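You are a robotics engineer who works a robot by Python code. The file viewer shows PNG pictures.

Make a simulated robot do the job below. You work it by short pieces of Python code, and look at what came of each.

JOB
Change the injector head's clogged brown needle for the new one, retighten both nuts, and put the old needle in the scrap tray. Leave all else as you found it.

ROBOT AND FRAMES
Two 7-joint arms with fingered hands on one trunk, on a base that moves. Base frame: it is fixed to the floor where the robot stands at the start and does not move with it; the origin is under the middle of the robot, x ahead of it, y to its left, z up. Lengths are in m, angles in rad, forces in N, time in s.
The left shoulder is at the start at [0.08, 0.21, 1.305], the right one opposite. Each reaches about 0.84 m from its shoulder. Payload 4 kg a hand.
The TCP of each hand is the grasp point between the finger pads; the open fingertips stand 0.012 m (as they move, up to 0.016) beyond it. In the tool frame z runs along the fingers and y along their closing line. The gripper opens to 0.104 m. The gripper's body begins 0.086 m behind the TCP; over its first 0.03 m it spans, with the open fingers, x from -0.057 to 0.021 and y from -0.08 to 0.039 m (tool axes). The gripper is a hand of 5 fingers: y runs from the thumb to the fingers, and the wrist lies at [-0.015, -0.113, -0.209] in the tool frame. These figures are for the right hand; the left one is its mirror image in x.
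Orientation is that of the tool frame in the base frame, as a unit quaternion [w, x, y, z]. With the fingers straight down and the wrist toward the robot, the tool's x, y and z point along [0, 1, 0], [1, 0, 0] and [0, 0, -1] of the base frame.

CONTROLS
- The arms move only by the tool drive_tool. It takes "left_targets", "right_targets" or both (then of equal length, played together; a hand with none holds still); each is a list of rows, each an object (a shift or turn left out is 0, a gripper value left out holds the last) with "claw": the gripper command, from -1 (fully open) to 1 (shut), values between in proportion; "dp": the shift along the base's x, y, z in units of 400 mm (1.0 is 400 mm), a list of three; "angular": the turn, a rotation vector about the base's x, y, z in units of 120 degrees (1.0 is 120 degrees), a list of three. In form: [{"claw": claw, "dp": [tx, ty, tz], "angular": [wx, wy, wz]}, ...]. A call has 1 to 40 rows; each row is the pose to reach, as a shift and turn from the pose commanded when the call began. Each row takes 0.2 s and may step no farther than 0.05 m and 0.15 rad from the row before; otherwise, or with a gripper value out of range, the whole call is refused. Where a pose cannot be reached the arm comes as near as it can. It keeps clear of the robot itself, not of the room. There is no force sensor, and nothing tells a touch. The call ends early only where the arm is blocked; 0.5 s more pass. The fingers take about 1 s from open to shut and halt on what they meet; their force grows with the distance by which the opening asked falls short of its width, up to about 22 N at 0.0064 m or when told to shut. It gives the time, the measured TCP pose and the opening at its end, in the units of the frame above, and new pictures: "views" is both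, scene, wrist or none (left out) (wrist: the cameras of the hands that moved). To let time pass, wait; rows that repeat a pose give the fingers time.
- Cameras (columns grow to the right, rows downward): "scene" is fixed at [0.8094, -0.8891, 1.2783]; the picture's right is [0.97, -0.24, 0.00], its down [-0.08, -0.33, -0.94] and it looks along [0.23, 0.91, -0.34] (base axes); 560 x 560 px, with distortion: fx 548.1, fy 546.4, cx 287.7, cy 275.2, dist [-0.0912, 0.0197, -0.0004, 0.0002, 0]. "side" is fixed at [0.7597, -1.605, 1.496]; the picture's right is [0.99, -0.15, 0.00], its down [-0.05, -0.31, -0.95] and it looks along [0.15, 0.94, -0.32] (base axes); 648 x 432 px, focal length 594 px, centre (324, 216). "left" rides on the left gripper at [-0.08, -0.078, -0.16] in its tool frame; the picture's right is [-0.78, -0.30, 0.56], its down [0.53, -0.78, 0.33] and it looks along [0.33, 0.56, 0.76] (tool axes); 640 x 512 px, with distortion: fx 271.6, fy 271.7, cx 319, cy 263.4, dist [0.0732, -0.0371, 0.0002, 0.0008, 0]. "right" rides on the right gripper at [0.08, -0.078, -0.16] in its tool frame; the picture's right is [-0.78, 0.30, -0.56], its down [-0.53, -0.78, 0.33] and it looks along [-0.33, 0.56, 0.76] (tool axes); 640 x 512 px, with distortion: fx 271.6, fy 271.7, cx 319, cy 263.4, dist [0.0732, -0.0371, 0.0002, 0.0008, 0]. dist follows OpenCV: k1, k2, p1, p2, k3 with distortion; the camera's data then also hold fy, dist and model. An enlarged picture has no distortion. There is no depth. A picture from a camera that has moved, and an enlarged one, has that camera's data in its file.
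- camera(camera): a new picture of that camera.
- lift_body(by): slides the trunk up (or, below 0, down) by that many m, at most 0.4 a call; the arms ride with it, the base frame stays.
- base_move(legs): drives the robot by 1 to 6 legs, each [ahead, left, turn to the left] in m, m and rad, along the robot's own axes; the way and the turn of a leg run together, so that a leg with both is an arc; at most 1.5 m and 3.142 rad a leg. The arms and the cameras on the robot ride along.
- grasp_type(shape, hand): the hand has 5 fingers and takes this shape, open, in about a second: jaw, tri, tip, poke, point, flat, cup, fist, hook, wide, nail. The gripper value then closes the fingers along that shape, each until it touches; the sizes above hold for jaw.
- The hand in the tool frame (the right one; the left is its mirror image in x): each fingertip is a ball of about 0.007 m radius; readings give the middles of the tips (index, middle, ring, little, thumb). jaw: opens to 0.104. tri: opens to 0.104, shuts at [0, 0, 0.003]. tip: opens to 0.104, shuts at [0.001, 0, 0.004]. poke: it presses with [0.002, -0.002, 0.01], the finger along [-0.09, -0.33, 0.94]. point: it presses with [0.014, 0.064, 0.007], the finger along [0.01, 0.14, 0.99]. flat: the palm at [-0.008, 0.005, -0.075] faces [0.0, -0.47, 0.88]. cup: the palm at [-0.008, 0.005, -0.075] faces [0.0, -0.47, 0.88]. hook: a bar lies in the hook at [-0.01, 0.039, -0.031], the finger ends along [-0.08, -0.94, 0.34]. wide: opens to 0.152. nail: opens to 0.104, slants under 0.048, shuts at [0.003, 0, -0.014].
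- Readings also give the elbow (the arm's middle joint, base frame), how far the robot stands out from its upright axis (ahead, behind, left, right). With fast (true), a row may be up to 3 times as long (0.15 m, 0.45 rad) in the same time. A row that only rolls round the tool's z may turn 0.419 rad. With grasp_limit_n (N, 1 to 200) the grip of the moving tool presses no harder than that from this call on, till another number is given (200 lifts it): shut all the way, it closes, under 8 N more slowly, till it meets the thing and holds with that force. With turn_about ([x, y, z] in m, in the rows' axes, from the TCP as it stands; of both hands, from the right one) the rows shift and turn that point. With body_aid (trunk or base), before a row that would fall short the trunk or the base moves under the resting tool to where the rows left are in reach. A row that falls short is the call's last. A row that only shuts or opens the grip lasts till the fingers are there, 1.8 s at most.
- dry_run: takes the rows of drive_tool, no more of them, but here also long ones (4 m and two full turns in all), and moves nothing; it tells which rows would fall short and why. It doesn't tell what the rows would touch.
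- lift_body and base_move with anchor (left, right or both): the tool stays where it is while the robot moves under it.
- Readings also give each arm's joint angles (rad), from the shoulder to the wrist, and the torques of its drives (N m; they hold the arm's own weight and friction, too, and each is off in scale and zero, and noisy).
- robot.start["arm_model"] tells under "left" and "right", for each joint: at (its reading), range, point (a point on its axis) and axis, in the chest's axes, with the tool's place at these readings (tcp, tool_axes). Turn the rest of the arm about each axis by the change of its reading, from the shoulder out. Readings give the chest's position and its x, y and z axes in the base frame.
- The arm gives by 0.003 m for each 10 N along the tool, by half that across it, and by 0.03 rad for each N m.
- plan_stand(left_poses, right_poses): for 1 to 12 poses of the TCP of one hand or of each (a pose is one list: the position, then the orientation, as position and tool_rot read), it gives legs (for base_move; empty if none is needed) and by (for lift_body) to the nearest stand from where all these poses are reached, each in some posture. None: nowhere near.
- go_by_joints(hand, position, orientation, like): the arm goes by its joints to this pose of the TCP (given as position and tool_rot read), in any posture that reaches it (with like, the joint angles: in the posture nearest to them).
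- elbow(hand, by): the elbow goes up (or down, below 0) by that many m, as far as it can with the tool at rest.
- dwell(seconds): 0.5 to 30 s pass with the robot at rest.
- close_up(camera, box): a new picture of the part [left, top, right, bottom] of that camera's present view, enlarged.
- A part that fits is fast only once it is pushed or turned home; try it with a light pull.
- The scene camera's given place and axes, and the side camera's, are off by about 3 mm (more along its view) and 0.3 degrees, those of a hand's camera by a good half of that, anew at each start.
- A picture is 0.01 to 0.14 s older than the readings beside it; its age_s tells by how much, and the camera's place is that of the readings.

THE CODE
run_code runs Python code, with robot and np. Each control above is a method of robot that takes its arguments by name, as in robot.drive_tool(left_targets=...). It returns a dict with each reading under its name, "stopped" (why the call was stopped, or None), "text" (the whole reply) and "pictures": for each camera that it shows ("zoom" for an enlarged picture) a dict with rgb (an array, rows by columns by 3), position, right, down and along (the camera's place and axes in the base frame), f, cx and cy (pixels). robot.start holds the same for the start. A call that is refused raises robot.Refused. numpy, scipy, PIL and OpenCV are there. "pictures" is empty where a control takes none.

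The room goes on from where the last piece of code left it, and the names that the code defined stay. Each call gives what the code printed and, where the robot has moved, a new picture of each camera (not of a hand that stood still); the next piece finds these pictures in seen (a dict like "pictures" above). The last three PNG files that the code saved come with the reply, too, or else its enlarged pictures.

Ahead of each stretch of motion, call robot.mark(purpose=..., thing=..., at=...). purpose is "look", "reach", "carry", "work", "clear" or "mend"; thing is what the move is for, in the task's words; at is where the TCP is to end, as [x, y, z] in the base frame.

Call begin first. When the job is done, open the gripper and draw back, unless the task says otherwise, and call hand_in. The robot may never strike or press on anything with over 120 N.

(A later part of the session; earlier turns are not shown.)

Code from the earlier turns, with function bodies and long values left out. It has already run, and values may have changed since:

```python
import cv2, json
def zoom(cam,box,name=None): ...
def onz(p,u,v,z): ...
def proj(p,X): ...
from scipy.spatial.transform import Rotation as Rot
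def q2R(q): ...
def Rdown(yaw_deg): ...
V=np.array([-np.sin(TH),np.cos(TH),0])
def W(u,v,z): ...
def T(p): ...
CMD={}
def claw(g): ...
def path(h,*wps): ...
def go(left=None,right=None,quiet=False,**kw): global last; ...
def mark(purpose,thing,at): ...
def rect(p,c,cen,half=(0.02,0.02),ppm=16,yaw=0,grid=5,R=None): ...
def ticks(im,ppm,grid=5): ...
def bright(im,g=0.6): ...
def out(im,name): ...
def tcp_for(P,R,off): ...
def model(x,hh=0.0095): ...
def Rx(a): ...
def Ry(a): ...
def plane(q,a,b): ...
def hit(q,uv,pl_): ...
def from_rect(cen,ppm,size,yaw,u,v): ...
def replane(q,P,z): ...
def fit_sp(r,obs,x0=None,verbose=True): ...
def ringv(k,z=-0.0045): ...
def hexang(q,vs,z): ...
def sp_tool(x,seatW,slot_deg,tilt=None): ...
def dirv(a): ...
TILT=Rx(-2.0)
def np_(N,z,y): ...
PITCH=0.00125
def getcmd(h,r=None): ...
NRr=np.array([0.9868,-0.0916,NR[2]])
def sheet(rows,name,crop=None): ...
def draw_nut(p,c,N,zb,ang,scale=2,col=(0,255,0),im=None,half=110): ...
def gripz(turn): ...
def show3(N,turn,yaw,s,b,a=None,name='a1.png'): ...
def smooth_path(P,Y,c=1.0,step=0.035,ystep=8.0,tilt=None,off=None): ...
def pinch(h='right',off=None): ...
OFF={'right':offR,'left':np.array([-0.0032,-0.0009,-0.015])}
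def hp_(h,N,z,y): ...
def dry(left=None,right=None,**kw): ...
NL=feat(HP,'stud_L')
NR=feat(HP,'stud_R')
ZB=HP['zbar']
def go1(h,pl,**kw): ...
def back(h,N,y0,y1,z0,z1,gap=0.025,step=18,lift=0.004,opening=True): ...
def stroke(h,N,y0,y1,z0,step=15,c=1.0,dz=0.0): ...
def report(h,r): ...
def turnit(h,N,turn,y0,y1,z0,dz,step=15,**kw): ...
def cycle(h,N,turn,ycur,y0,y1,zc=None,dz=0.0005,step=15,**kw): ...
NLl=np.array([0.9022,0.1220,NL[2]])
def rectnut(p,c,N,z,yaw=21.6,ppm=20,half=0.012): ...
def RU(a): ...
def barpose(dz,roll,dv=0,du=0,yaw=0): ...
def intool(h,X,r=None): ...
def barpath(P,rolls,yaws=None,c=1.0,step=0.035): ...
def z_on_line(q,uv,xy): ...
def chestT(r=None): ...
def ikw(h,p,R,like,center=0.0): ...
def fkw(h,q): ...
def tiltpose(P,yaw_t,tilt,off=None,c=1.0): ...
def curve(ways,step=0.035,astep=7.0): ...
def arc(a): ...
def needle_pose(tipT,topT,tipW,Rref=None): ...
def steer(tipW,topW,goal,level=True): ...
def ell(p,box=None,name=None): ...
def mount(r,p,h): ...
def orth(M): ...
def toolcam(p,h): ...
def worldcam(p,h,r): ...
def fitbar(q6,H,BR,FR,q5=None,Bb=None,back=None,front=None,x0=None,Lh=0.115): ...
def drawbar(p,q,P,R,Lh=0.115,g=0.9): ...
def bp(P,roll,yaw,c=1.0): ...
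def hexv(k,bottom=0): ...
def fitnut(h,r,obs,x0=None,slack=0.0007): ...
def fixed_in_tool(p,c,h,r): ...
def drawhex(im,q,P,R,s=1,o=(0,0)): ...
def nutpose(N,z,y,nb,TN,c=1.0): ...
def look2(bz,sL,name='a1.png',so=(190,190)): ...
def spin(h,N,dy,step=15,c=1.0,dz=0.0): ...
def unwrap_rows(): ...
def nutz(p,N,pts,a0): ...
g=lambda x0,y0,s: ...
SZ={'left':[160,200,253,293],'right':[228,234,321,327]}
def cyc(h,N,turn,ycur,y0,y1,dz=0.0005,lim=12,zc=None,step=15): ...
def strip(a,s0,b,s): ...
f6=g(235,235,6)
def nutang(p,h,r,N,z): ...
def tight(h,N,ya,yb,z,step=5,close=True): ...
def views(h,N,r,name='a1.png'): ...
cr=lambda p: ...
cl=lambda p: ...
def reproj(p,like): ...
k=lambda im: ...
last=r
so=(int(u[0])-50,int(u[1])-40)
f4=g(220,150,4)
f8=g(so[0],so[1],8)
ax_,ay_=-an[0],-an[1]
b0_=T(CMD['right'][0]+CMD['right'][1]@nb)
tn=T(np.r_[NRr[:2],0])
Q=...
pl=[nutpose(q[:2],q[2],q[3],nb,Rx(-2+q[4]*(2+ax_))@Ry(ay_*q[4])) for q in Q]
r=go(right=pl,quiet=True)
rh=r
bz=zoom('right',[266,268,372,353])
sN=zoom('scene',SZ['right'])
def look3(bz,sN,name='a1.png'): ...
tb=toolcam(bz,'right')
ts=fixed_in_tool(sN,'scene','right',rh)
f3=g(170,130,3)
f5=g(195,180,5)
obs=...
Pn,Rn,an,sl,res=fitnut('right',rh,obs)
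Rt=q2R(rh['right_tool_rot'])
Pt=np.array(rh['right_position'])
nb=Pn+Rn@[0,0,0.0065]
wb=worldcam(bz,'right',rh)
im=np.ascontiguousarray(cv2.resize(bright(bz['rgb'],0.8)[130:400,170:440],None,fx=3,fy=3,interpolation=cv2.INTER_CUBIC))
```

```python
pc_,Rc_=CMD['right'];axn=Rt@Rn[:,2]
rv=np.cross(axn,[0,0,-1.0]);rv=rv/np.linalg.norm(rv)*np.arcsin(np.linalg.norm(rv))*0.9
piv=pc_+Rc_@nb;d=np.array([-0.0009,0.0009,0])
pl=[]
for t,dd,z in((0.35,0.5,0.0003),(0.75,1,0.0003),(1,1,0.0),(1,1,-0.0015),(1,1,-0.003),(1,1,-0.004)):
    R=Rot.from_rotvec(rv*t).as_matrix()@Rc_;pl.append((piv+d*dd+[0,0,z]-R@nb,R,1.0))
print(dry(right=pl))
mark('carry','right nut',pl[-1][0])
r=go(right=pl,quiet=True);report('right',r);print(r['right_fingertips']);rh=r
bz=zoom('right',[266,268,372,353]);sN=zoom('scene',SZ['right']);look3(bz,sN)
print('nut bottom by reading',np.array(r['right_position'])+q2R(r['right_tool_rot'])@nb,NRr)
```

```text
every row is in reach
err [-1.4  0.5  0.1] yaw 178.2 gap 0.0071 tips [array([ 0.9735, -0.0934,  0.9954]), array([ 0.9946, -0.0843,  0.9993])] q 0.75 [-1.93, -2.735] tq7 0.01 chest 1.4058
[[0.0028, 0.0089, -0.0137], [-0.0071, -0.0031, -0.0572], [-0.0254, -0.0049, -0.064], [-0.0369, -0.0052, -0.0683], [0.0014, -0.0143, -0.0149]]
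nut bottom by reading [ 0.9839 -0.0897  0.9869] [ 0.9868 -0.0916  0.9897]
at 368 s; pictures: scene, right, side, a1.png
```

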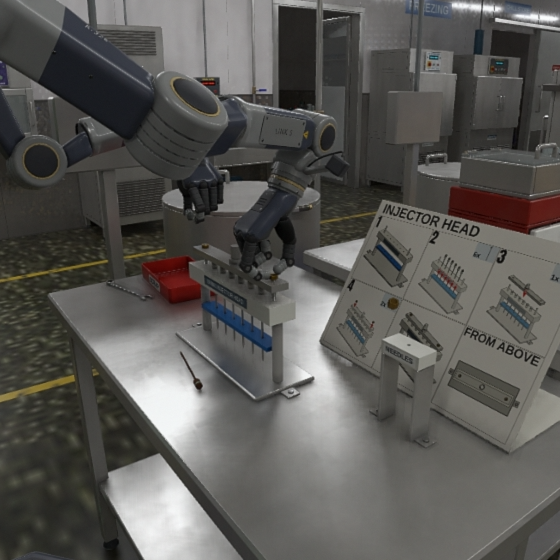

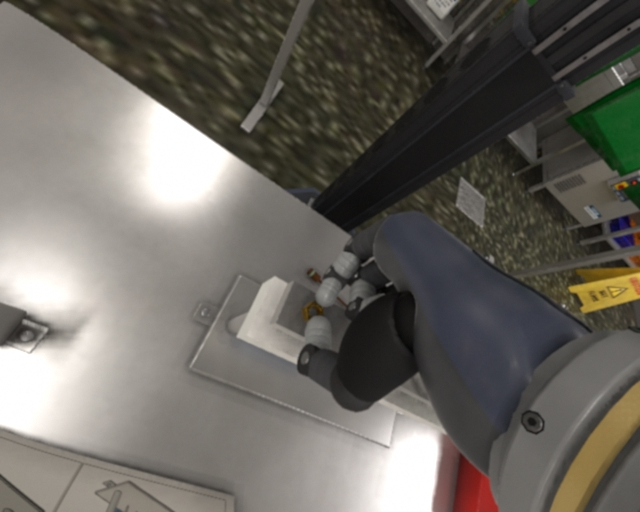

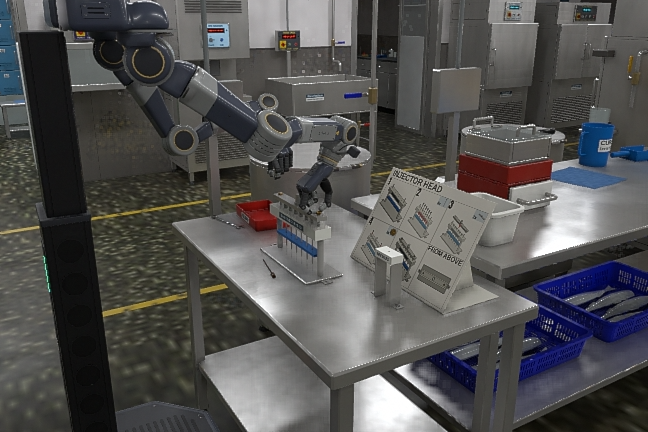

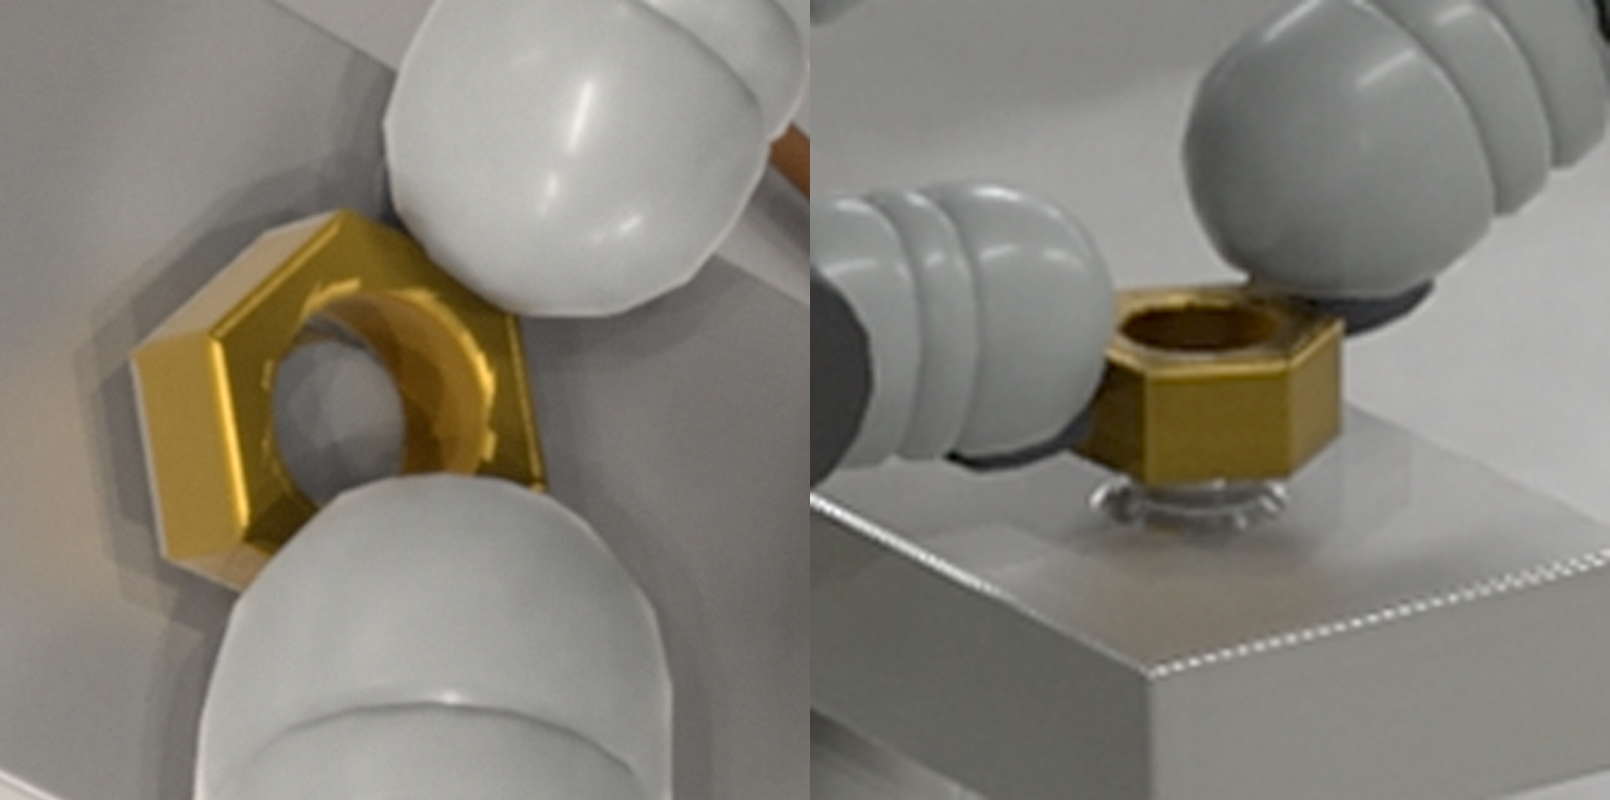

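```python
print(nutz(sN,NR,[(*f5(338,485),0,0),(*f5(481,479),60,0),(*f5(531,435),120,0),(*f5(337,373),0,1),(*f5(480,366),60,1),(*f5(531,322),120,1)],-125))
```

```text
(np.float64(4.97), np.float64(-124.5), np.float64(-0.18), np.float64(0.8))
at 368 s; pictures: none, as the robot has not moved
```

```python
OFF['right']=np.array([0.0026,-0.0012,-0.015])
z0=ZB+0.0048+0.0068
p1_,R1_=hp_('right',NRr,z0,181)
pl=[(CMD['right'][0],CMD['right'][1],claw(0.024))]+path('right',(p1_,R1_,claw(0.024),dict(n=3)))
print(dry(right=pl))
mark('reach','right nut',p1_);r=go(right=pl,quiet=True);report('right',r)
bz=zoom('right',[266,268,372,353]);sN=zoom('scene',SZ['right']);look3(bz,sN)
print(intool('right',[NR[0],NR[1],ZB+0.0113]),r['right_fingertips'])
```

```text
every row is in reach
err [-1.4  2.   0.8] yaw -179.0 gap 0.0237 tips [array([ 0.966 , -0.0984,  0.994 ]), array([ 1.0023, -0.082 ,  0.9932])] q 0.398 [-1.96, -2.951] tq7 0.02 chest 1.4058
[ 0.0055 -0.0016 -0.0139] [[0.0032, 0.02, -0.0138], [-0.0091, -0.004, -0.0475], [-0.0251, -0.0072, -0.0571], [-0.0358, -0.0085, -0.0625], [0.002, -0.0198, -0.0144]]
at 370 s; pictures: scene, right, side, a1.png
```

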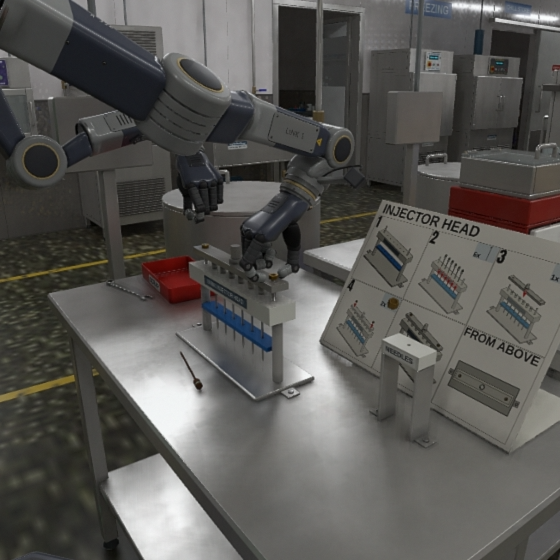

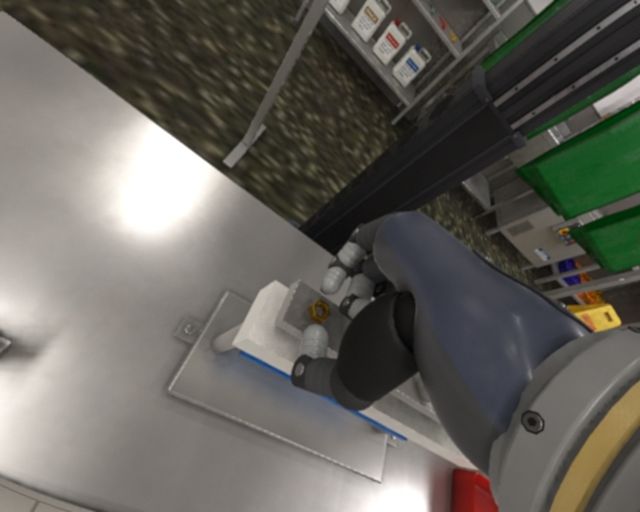

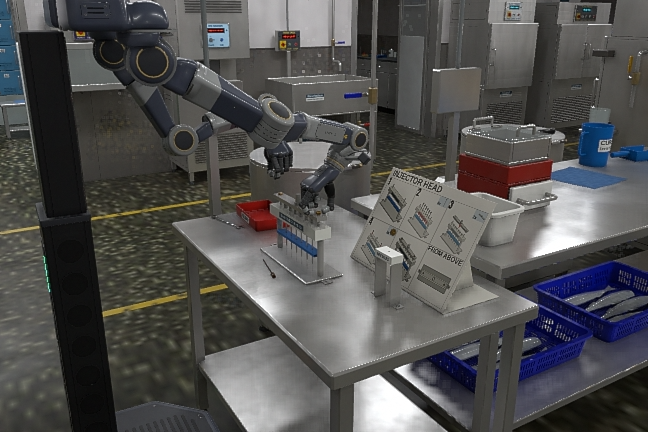

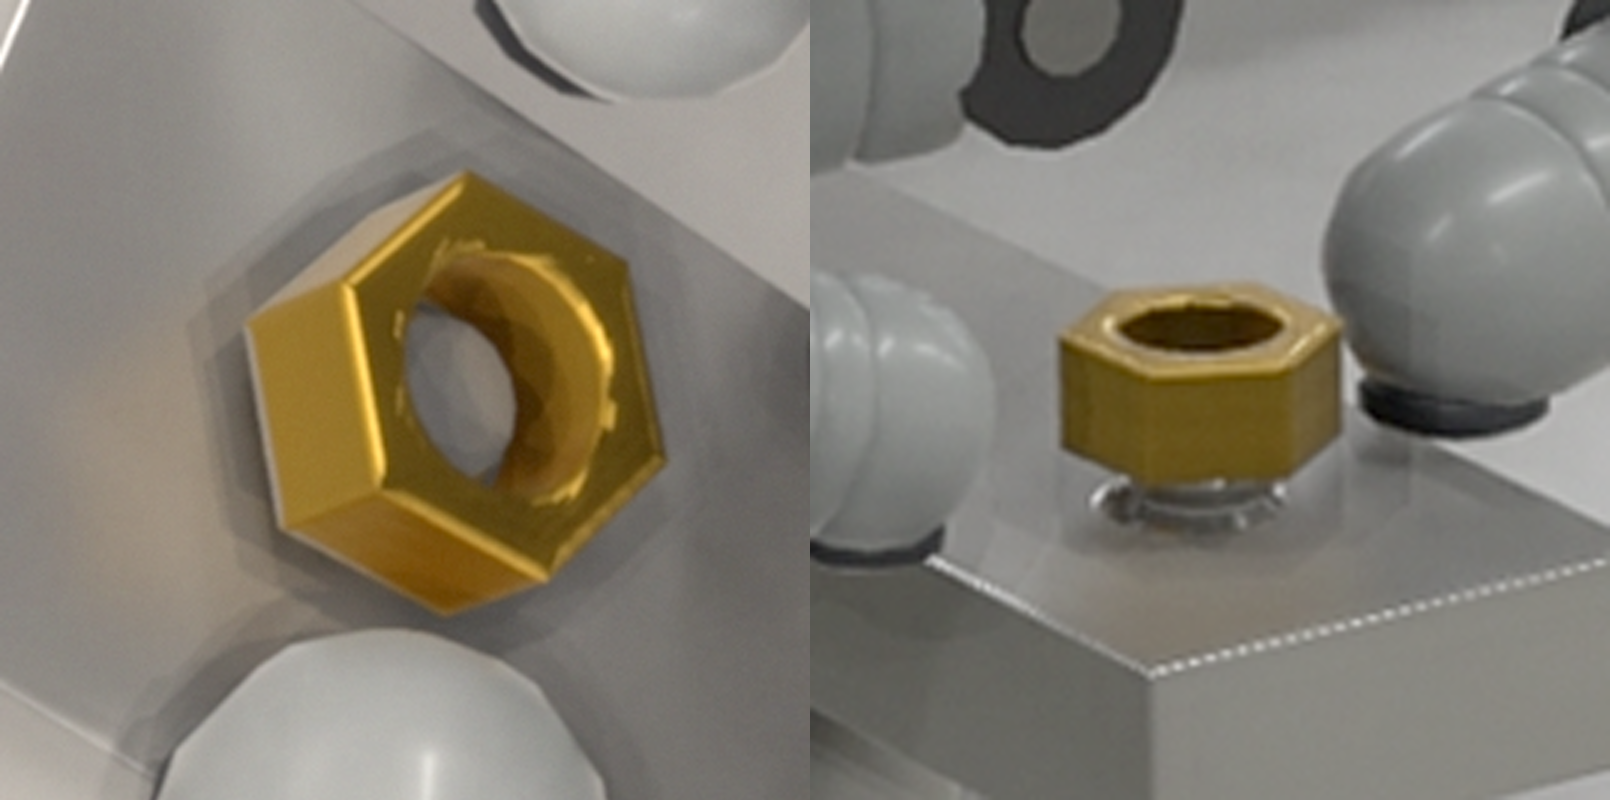

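```python
tb=toolcam(bz,'right');print(hexang(tb,[f3(346,283),f3(467,171),f3(629,261),f3(666,460),f3(547,583),f3(380,487)],-0.0139))
pl=[(CMD['right'][0],CMD['right'][1],1.0)]+stroke('right',NRr,181,-61,z0,step=15,dz=0)
mark('work','right nut',pl[-1][0]);r=go(right=pl,quiet=True,grasp_limit_n=9);report('right',r);print(r['right_fingertips'][0],r['right_fingertips'][4])
a,s0=views('right',NR,r)
out(np.hstack([cv2.resize(bright(a['rgb'],0.8)[100:420,160:480],(640,640)),cv2.resize(bright(s0['rgb'],0.7)[215:335,215:335],(640,640),interpolation=cv2.INTER_CUBIC),cv2.resize(rectnut(worldcam(a,'right',r),None,NR,ZB+0.0067+0.004),(640,640))]),'a1.png')
```

```text
(array([ 0.0016, -0.0004, -0.0139]), np.float64(-3.021264310338349), np.float64(0.007459485518028365))
err [-0.4 -0.1  0. ] yaw -61.0 gap 0.0066 tips [array([ 0.9958, -0.0974,  0.9924]), array([ 0.9773, -0.0852,  0.9925])] q 1.457 [-1.648, 1.426] tq7 0.07 chest 1.4048
[0.0042, 0.0097, -0.0141] [0.0018, -0.0123, -0.0151]
at 375 s; pictures: scene, right, side, a1.png
```

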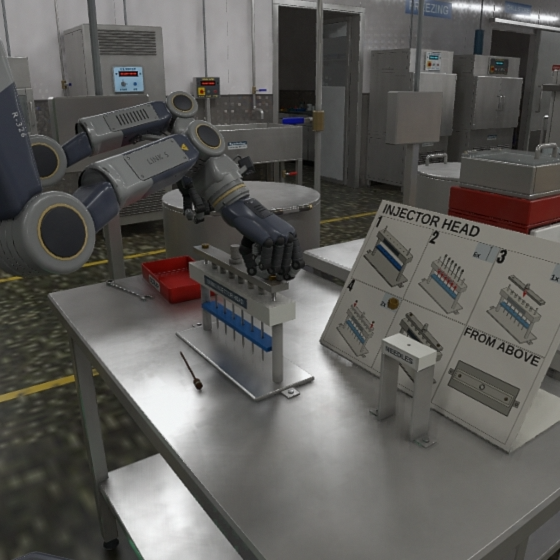

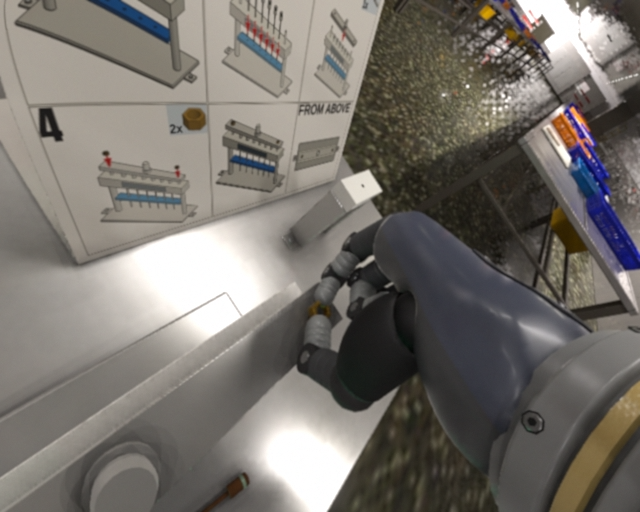

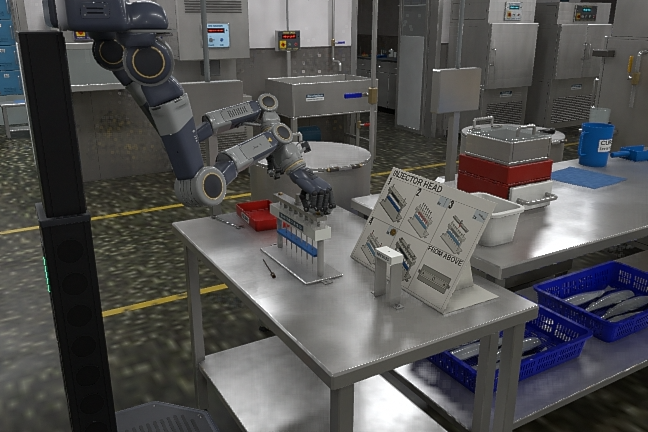

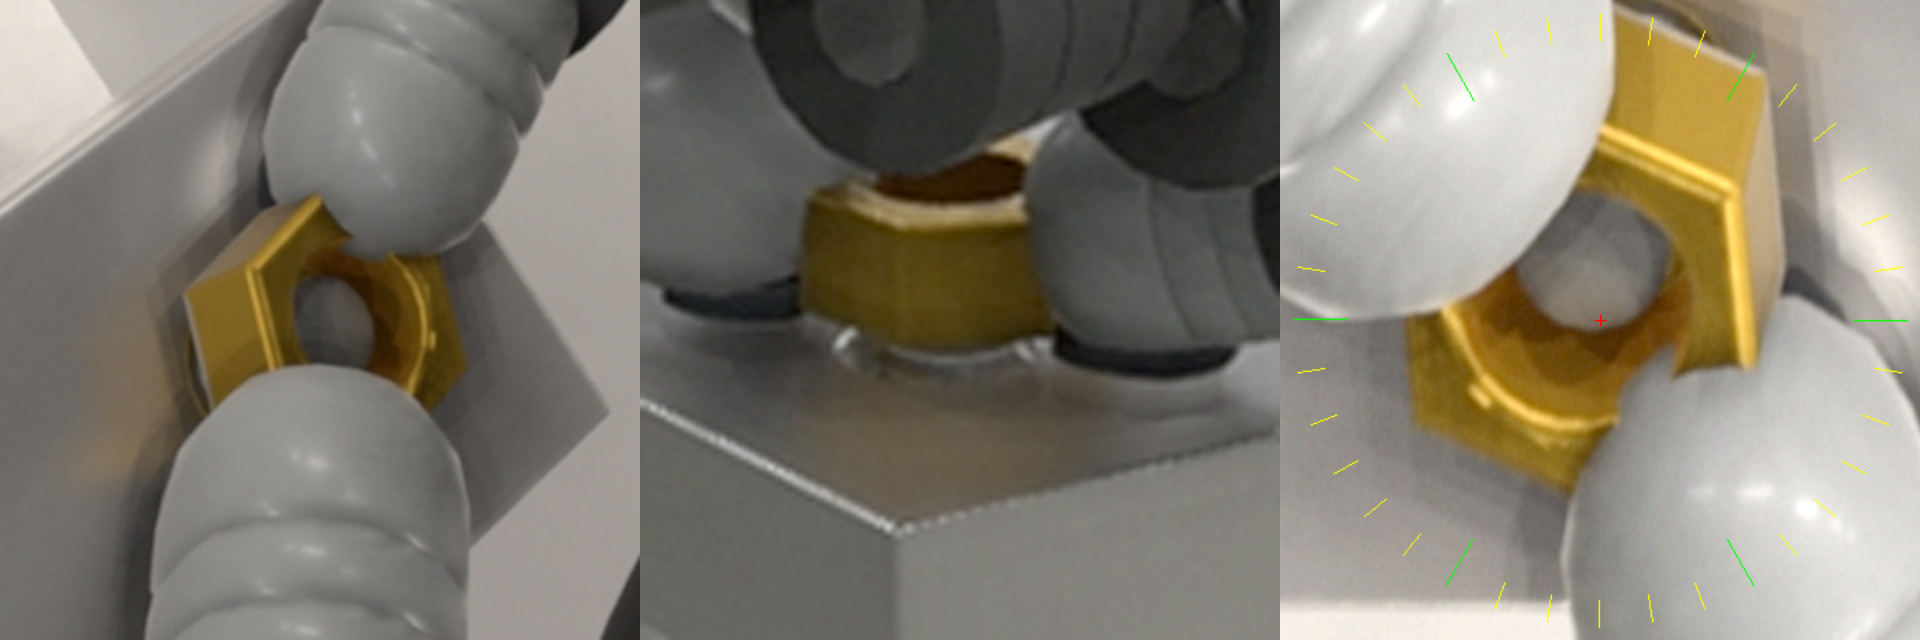

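```python
f533=g(215,215,640/120)
hz=nutz(s0,NR,[(*f533(257,347),0,0),(*f533(162,315),-60,0),(*f533(255,228),0,1),(*f533(168,200),-60,1)],-123);print(hz)
turnR=1130;rowsI=[]
assert 3.7<hz[0]<4.5
for i in range(2):
    t0_=turnR
    turnR,*p1=cyc('right',NRr,turnR,-61,181,-61,dz=0,lim=9,zc=ZB+PITCH*turnR/360+0.0070)
    turnR+=2;print(last['right_fingertips'][0],last['right_fingertips'][4])
    rowsI.append(strip(*p1))
    err=np.array(last['right_position'])-CMD['right'][0]
    if np.abs(err[:2]).max()>0.0028: break
out(np.vstack(rowsI),'a1.png');a,s0,b,s=p1
out(np.hstack([rectnut(a,'right',NR,ZB+0.007+PITCH*t0_/360),rectnut(b,'right',NR,ZB+0.007+PITCH*turnR/360),cv2.resize(bright(s['rgb'],0.7)[235:315,235:315],(480,480),interpolation=cv2.INTER_CUBIC)]),'a2.png')
```

```text
(np.float64(3.9), np.float64(-124.6), np.float64(0.01), np.float64(1.85))
err0 [ 0.1 -1.5  0.1] turn 888 err [-0.9 -1.3 -0.3] yaw -61.2 gap 0.008 tips [array([ 0.9953, -0.0991,  0.9914]), array([ 0.9765, -0.084 ,  0.992 ])] q 1.463 [-1.653, 1.438] tq7 -0.04 chest 1.4048
[0.0038, 0.01, -0.0141] [0.0035, -0.0141, -0.0156]
err0 [-0.7 -1.1  0. ] turn 648 err [ 0.1 -0.7 -0.6] yaw -61.2 gap 0.008 tips [array([ 0.9957, -0.0995,  0.99  ]), array([ 0.9776, -0.0847,  0.9907])] q 1.459 [-1.653, 1.447] tq7 -0.03 chest 1.4066
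[0.0027, 0.0101, -0.0138] [0.0026, -0.0132, -0.0154]
at 395 s; pictures: scene, side, a1.png, a2.png
```

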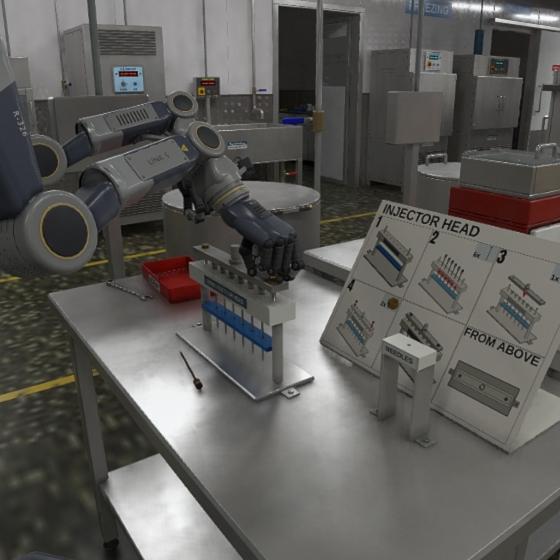

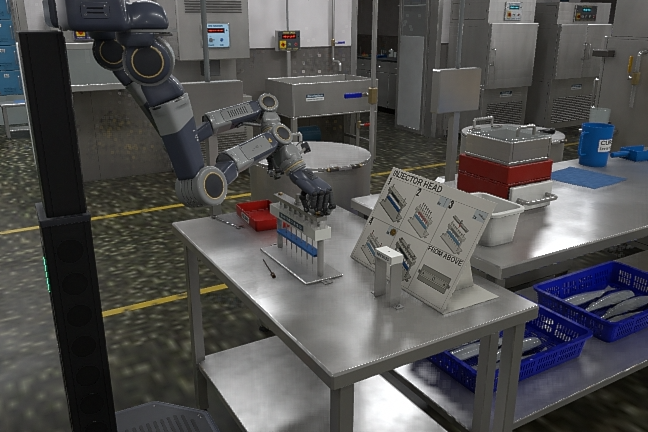

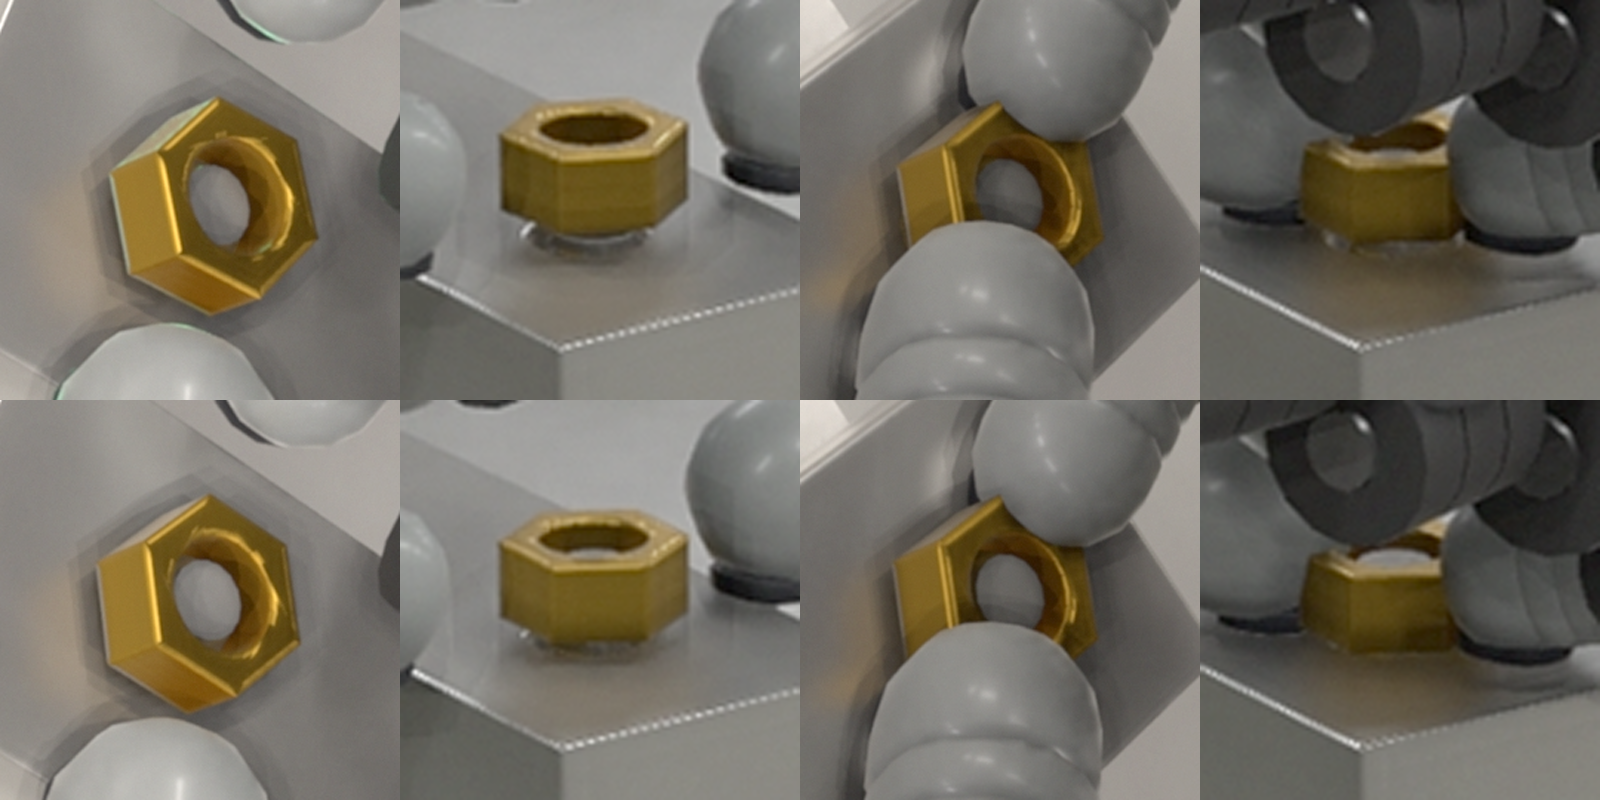

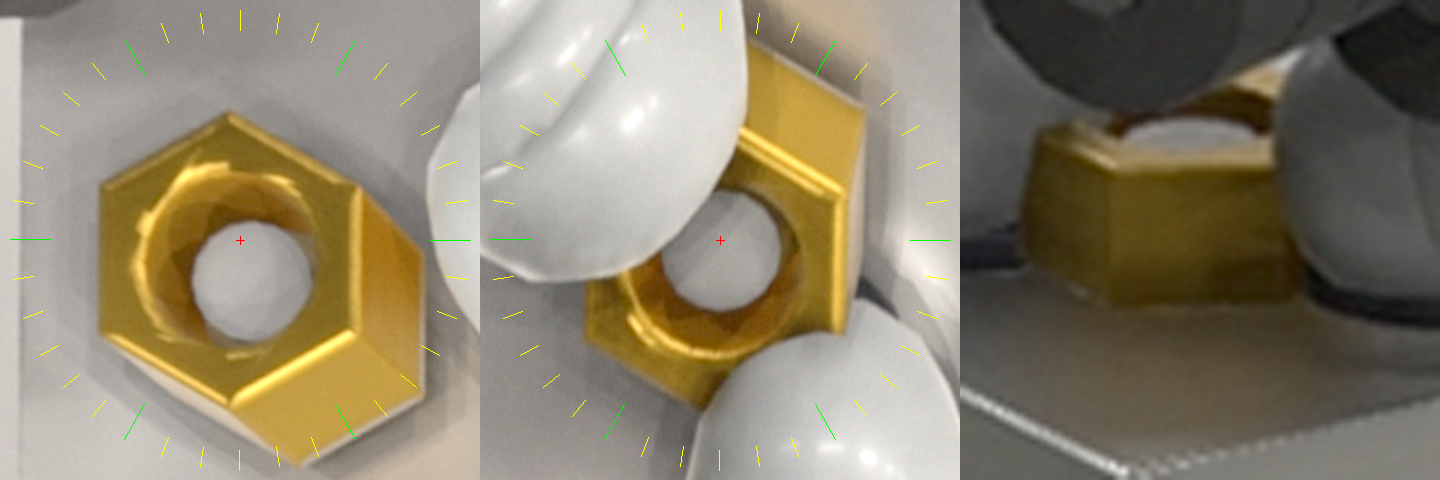

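```python
print(nutz(s,NR,[(*f6(150,306),0,0),(*f6(151,172),0,1),(*f6(74,135),-60,1)],-130))
turnR=620;t0_=turnR
turnR,*p1=cyc('right',NRr,turnR,-61,179,-61,dz=0.0005,lim=9,zc=ZB+PITCH*turnR/360+0.0070)
print(last['right_fingertips'][0],last['right_fingertips'][4])
out(strip(*p1),'a1.png');a,s0,b,s=p1
out(np.hstack([rectnut(a,'right',NR,ZB+0.007+PITCH*t0_/360),rectnut(b,'right',NR,ZB+0.007+PITCH*turnR/360),cv2.resize(bright(s['rgb'],0.7)[240:320,235:315],(480,480),interpolation=cv2.INTER_CUBIC),cv2.resize(bright(s0['rgb'],0.7)[240:320,235:315],(480,480),interpolation=cv2.INTER_CUBIC)]),'a2.png')
```

```text
(np.float64(2.08), np.float64(-133.4), np.float64(0.25), np.float64(1.81))
err0 [-0.6  1.5  0.4] turn 380 err [-1.4 -1.6  2.5] yaw -61.7 gap 0.0079 tips [array([ 0.9948, -0.101 ,  0.9919]), array([ 0.9757, -0.0856,  0.993 ])] q 1.457 [-1.66, 1.466] tq7 0.07 chest 1.4058
[0.0027, 0.011, -0.0131] [0.0022, -0.0135, -0.0151]
at 404 s; pictures: scene, side, a1.png, a2.png
```

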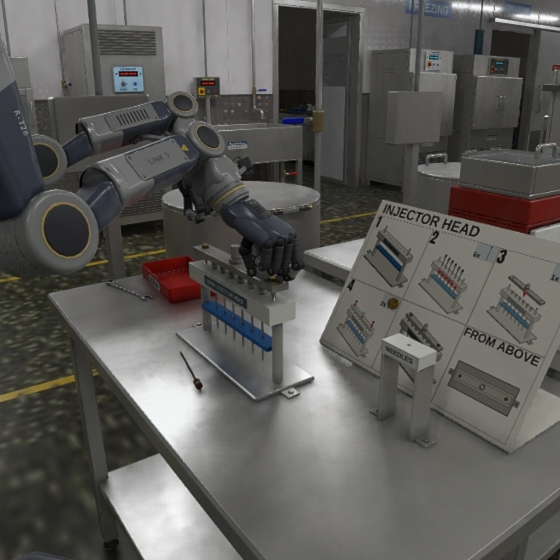

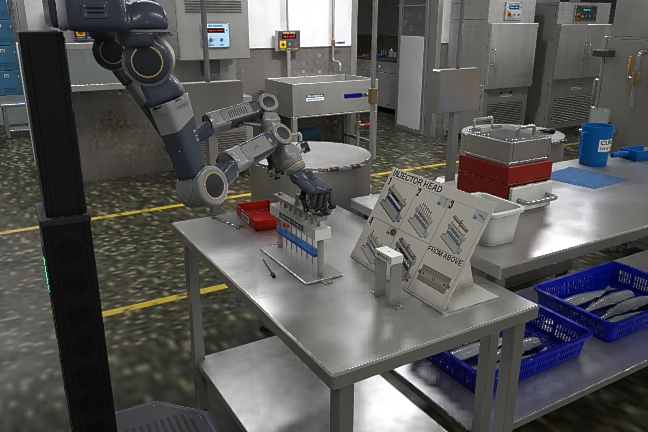

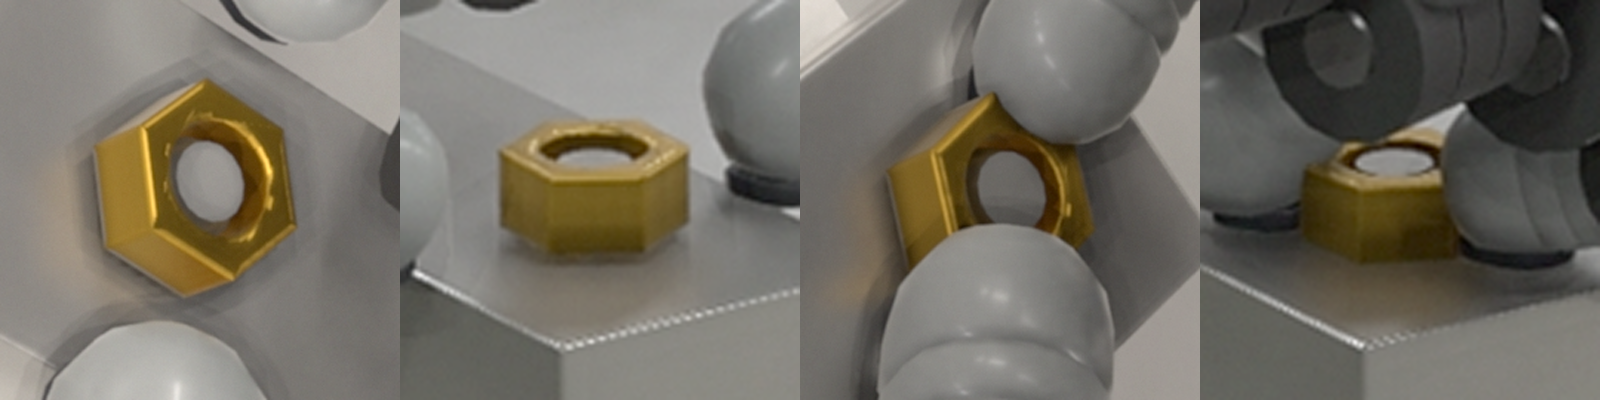

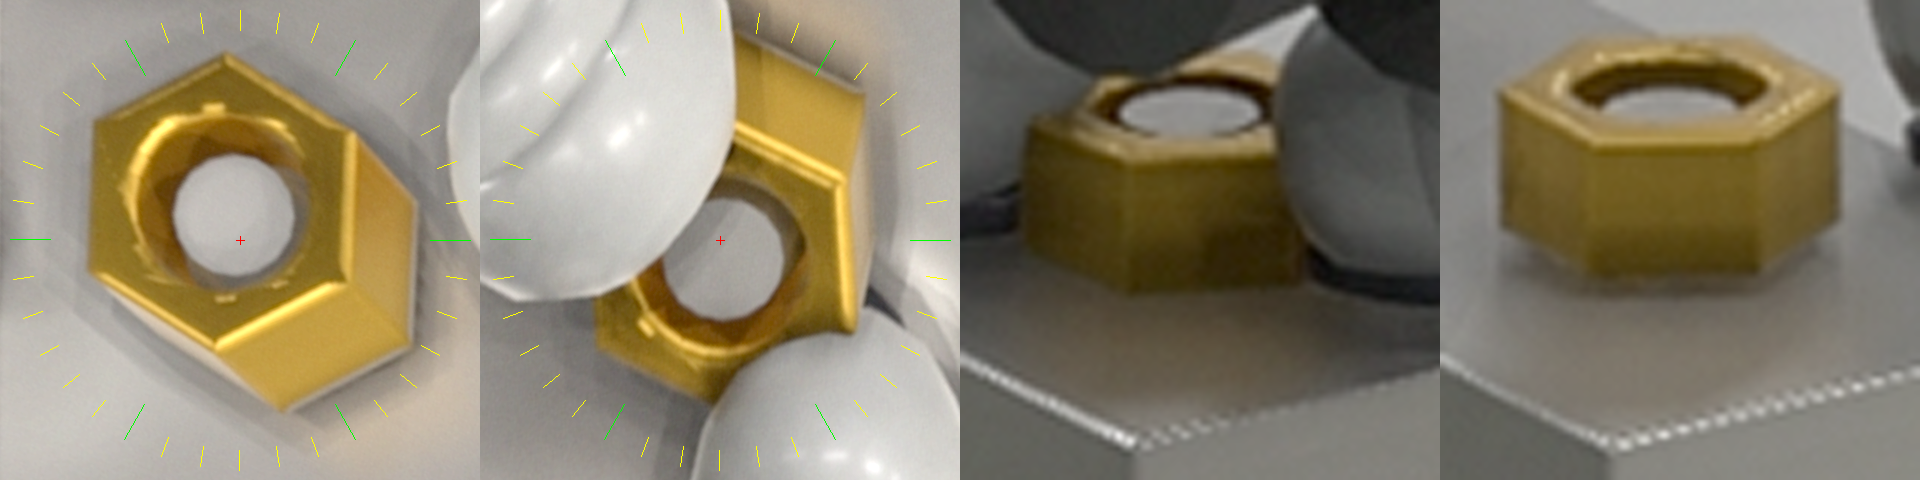

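```python
turnR=380
pl=back('right',NRr,-61,182,pinch('right',OFF['right'])[2],ZB+0.0013+0.0072)
mark('reach','right nut',pl[-1][0]);r=go(right=pl,quiet=True);report('right',r)
sR=zoom('scene',SZ['right'])
p_,R_=hp_('left',NLl,ZB+0.0068,-96)
c0=CMD['left'][0]
Q=curve([(c0,-99),(p_+0.02*V+[0,0,0.036],-98),(p_+0.003*V+[0,0,0.02],-96),(p_+[0,0,0.007],-96),(p_,-96)],step=0.025)
pl=[(q[:3],Rdown(q[3]+21.6)@TILT,claw(0.025)) for q in Q]
mark('mend','left nut',p_);r=go(left=pl,quiet=True);report('left',r)
a,s0=views('left',NL,r)
out(cv2.resize(bright(sR['rgb'],0.7)[240:380,230:380],None,fx=6,fy=6,interpolation=cv2.INTER_CUBIC),'a2.png')
```

```text
err [-0.6  0.5  0.9] yaw -177.9 gap 0.0257 tips [array([ 0.9664, -0.0987,  0.9912]), array([ 1.0039, -0.0827,  0.9908])] q 0.365 [-1.93, -2.965] tq7 -0.02 chest 1.4063
err [-1.  -0.7  1.4] yaw -96.1 gap 0.0252 tips [array([0.9069, 0.1013, 0.9895]), array([0.8945, 0.1393, 0.9897])] q 1.086 [-1.648, -1.576] tq7 -0.01 chest 1.4051
at 410 s; pictures: scene, right, left, side, a1.png, a2.png
```

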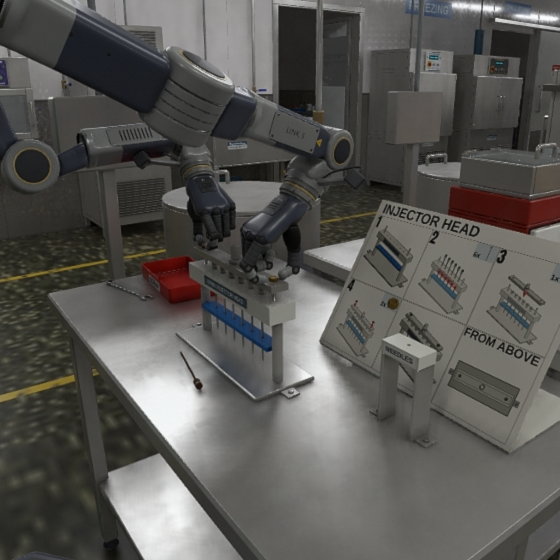

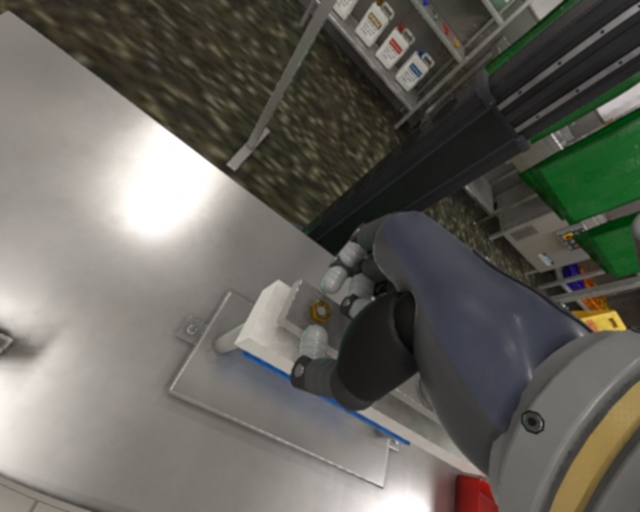

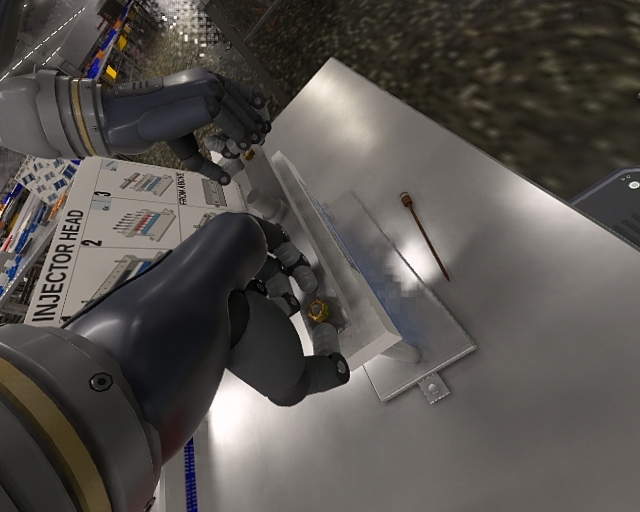

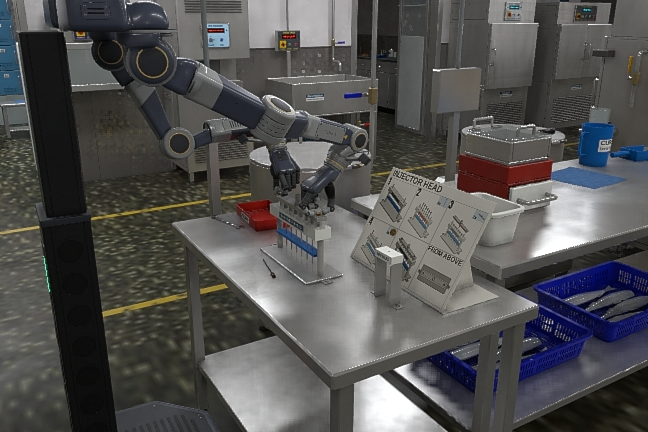

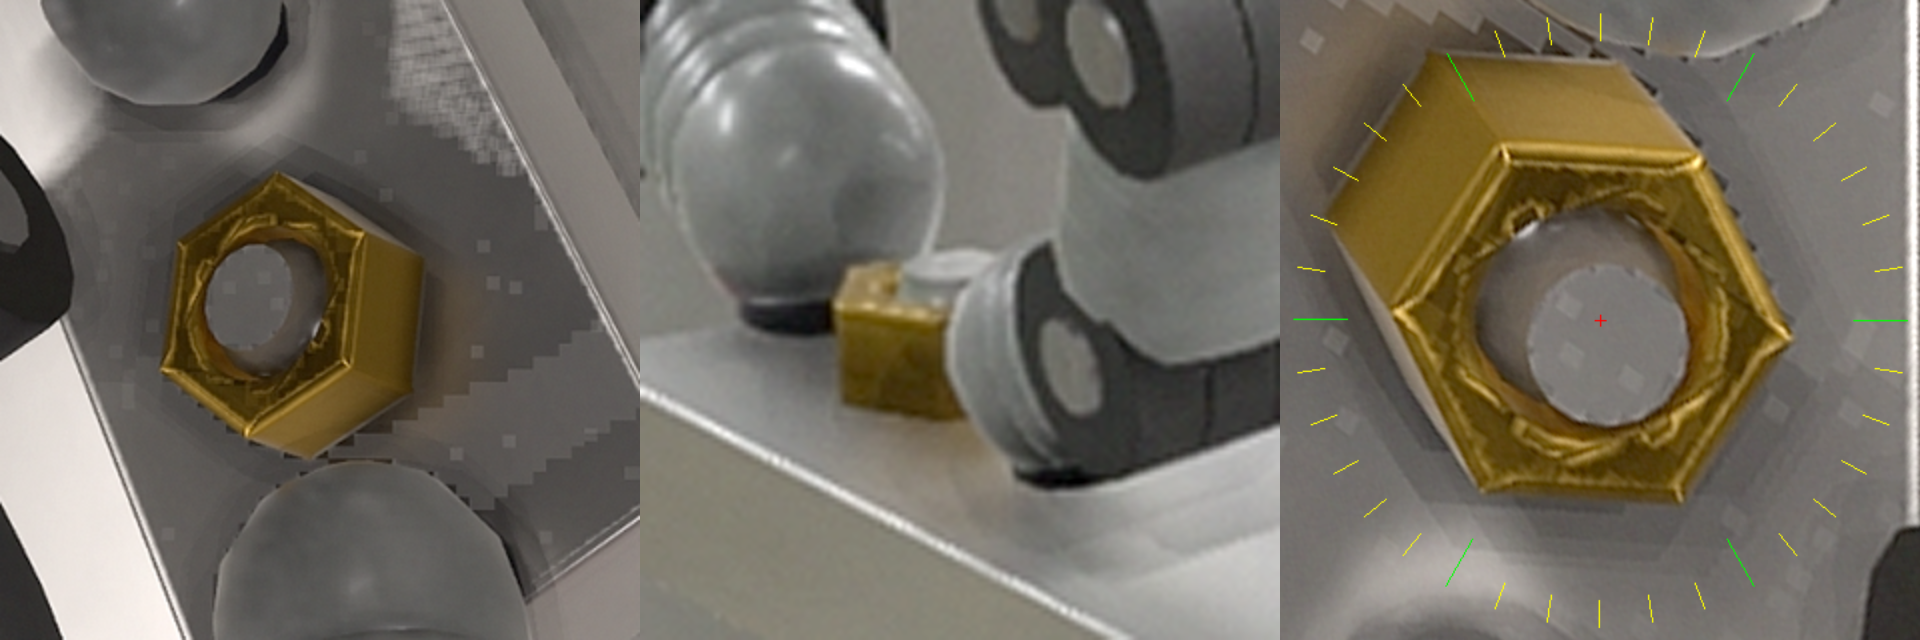

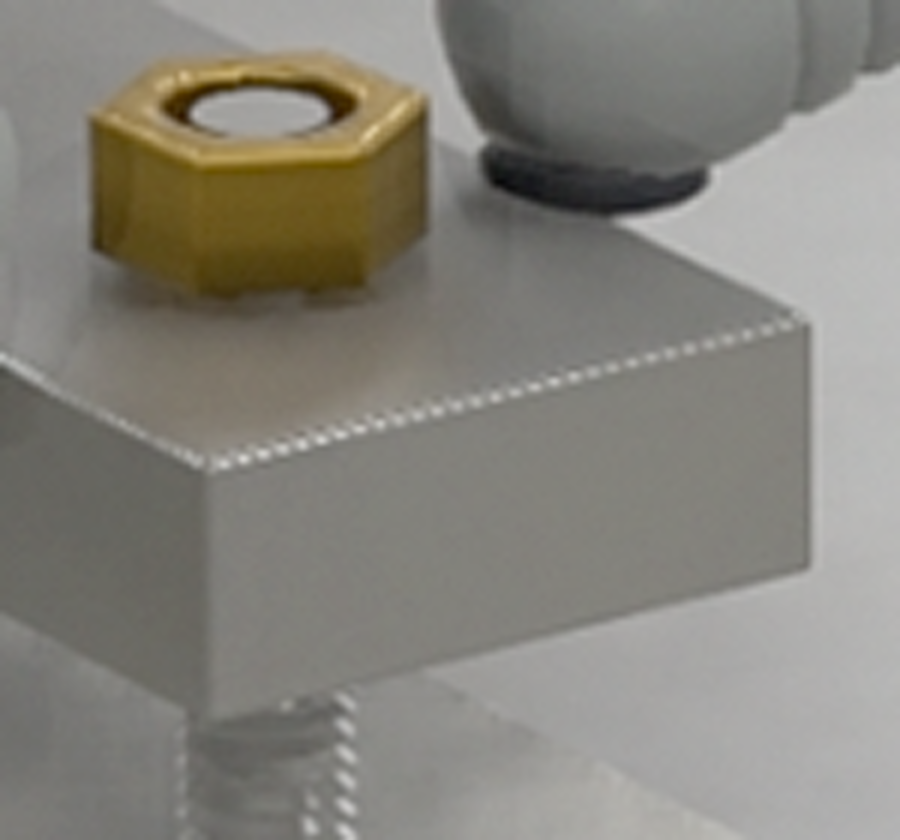

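```python
sR=zoom('scene',SZ['right']);sL=zoom('scene',SZ['left']);rz=zoom('right',[240,262,346,347]);rh=last
im=np.hstack([cv2.resize(bright(sL['rgb'],0.7)[235:375,185:325],None,fx=6,fy=6,interpolation=cv2.INTER_CUBIC),cv2.resize(bright(sR['rgb'],0.7)[240:380,230:380],None,fx=6,fy=6,interpolation=cv2.INTER_CUBIC)])
out(im,'a1.png')
wz=worldcam(rz,'right',rh)
out(ticks(bright(rect(wz,None,[NR[0],NR[1],ZB],(0.028,0.028),15,yaw=21.6),0.8),15),'a2.png')
out(ticks(bright(rect(wz,None,[NR[0],NR[1],0.9896],(0.012,0.012),15,yaw=21.6),0.8),15),'a3.png')
```

```text
at 410 s; pictures: a1.png, a2.png, a3.png
```

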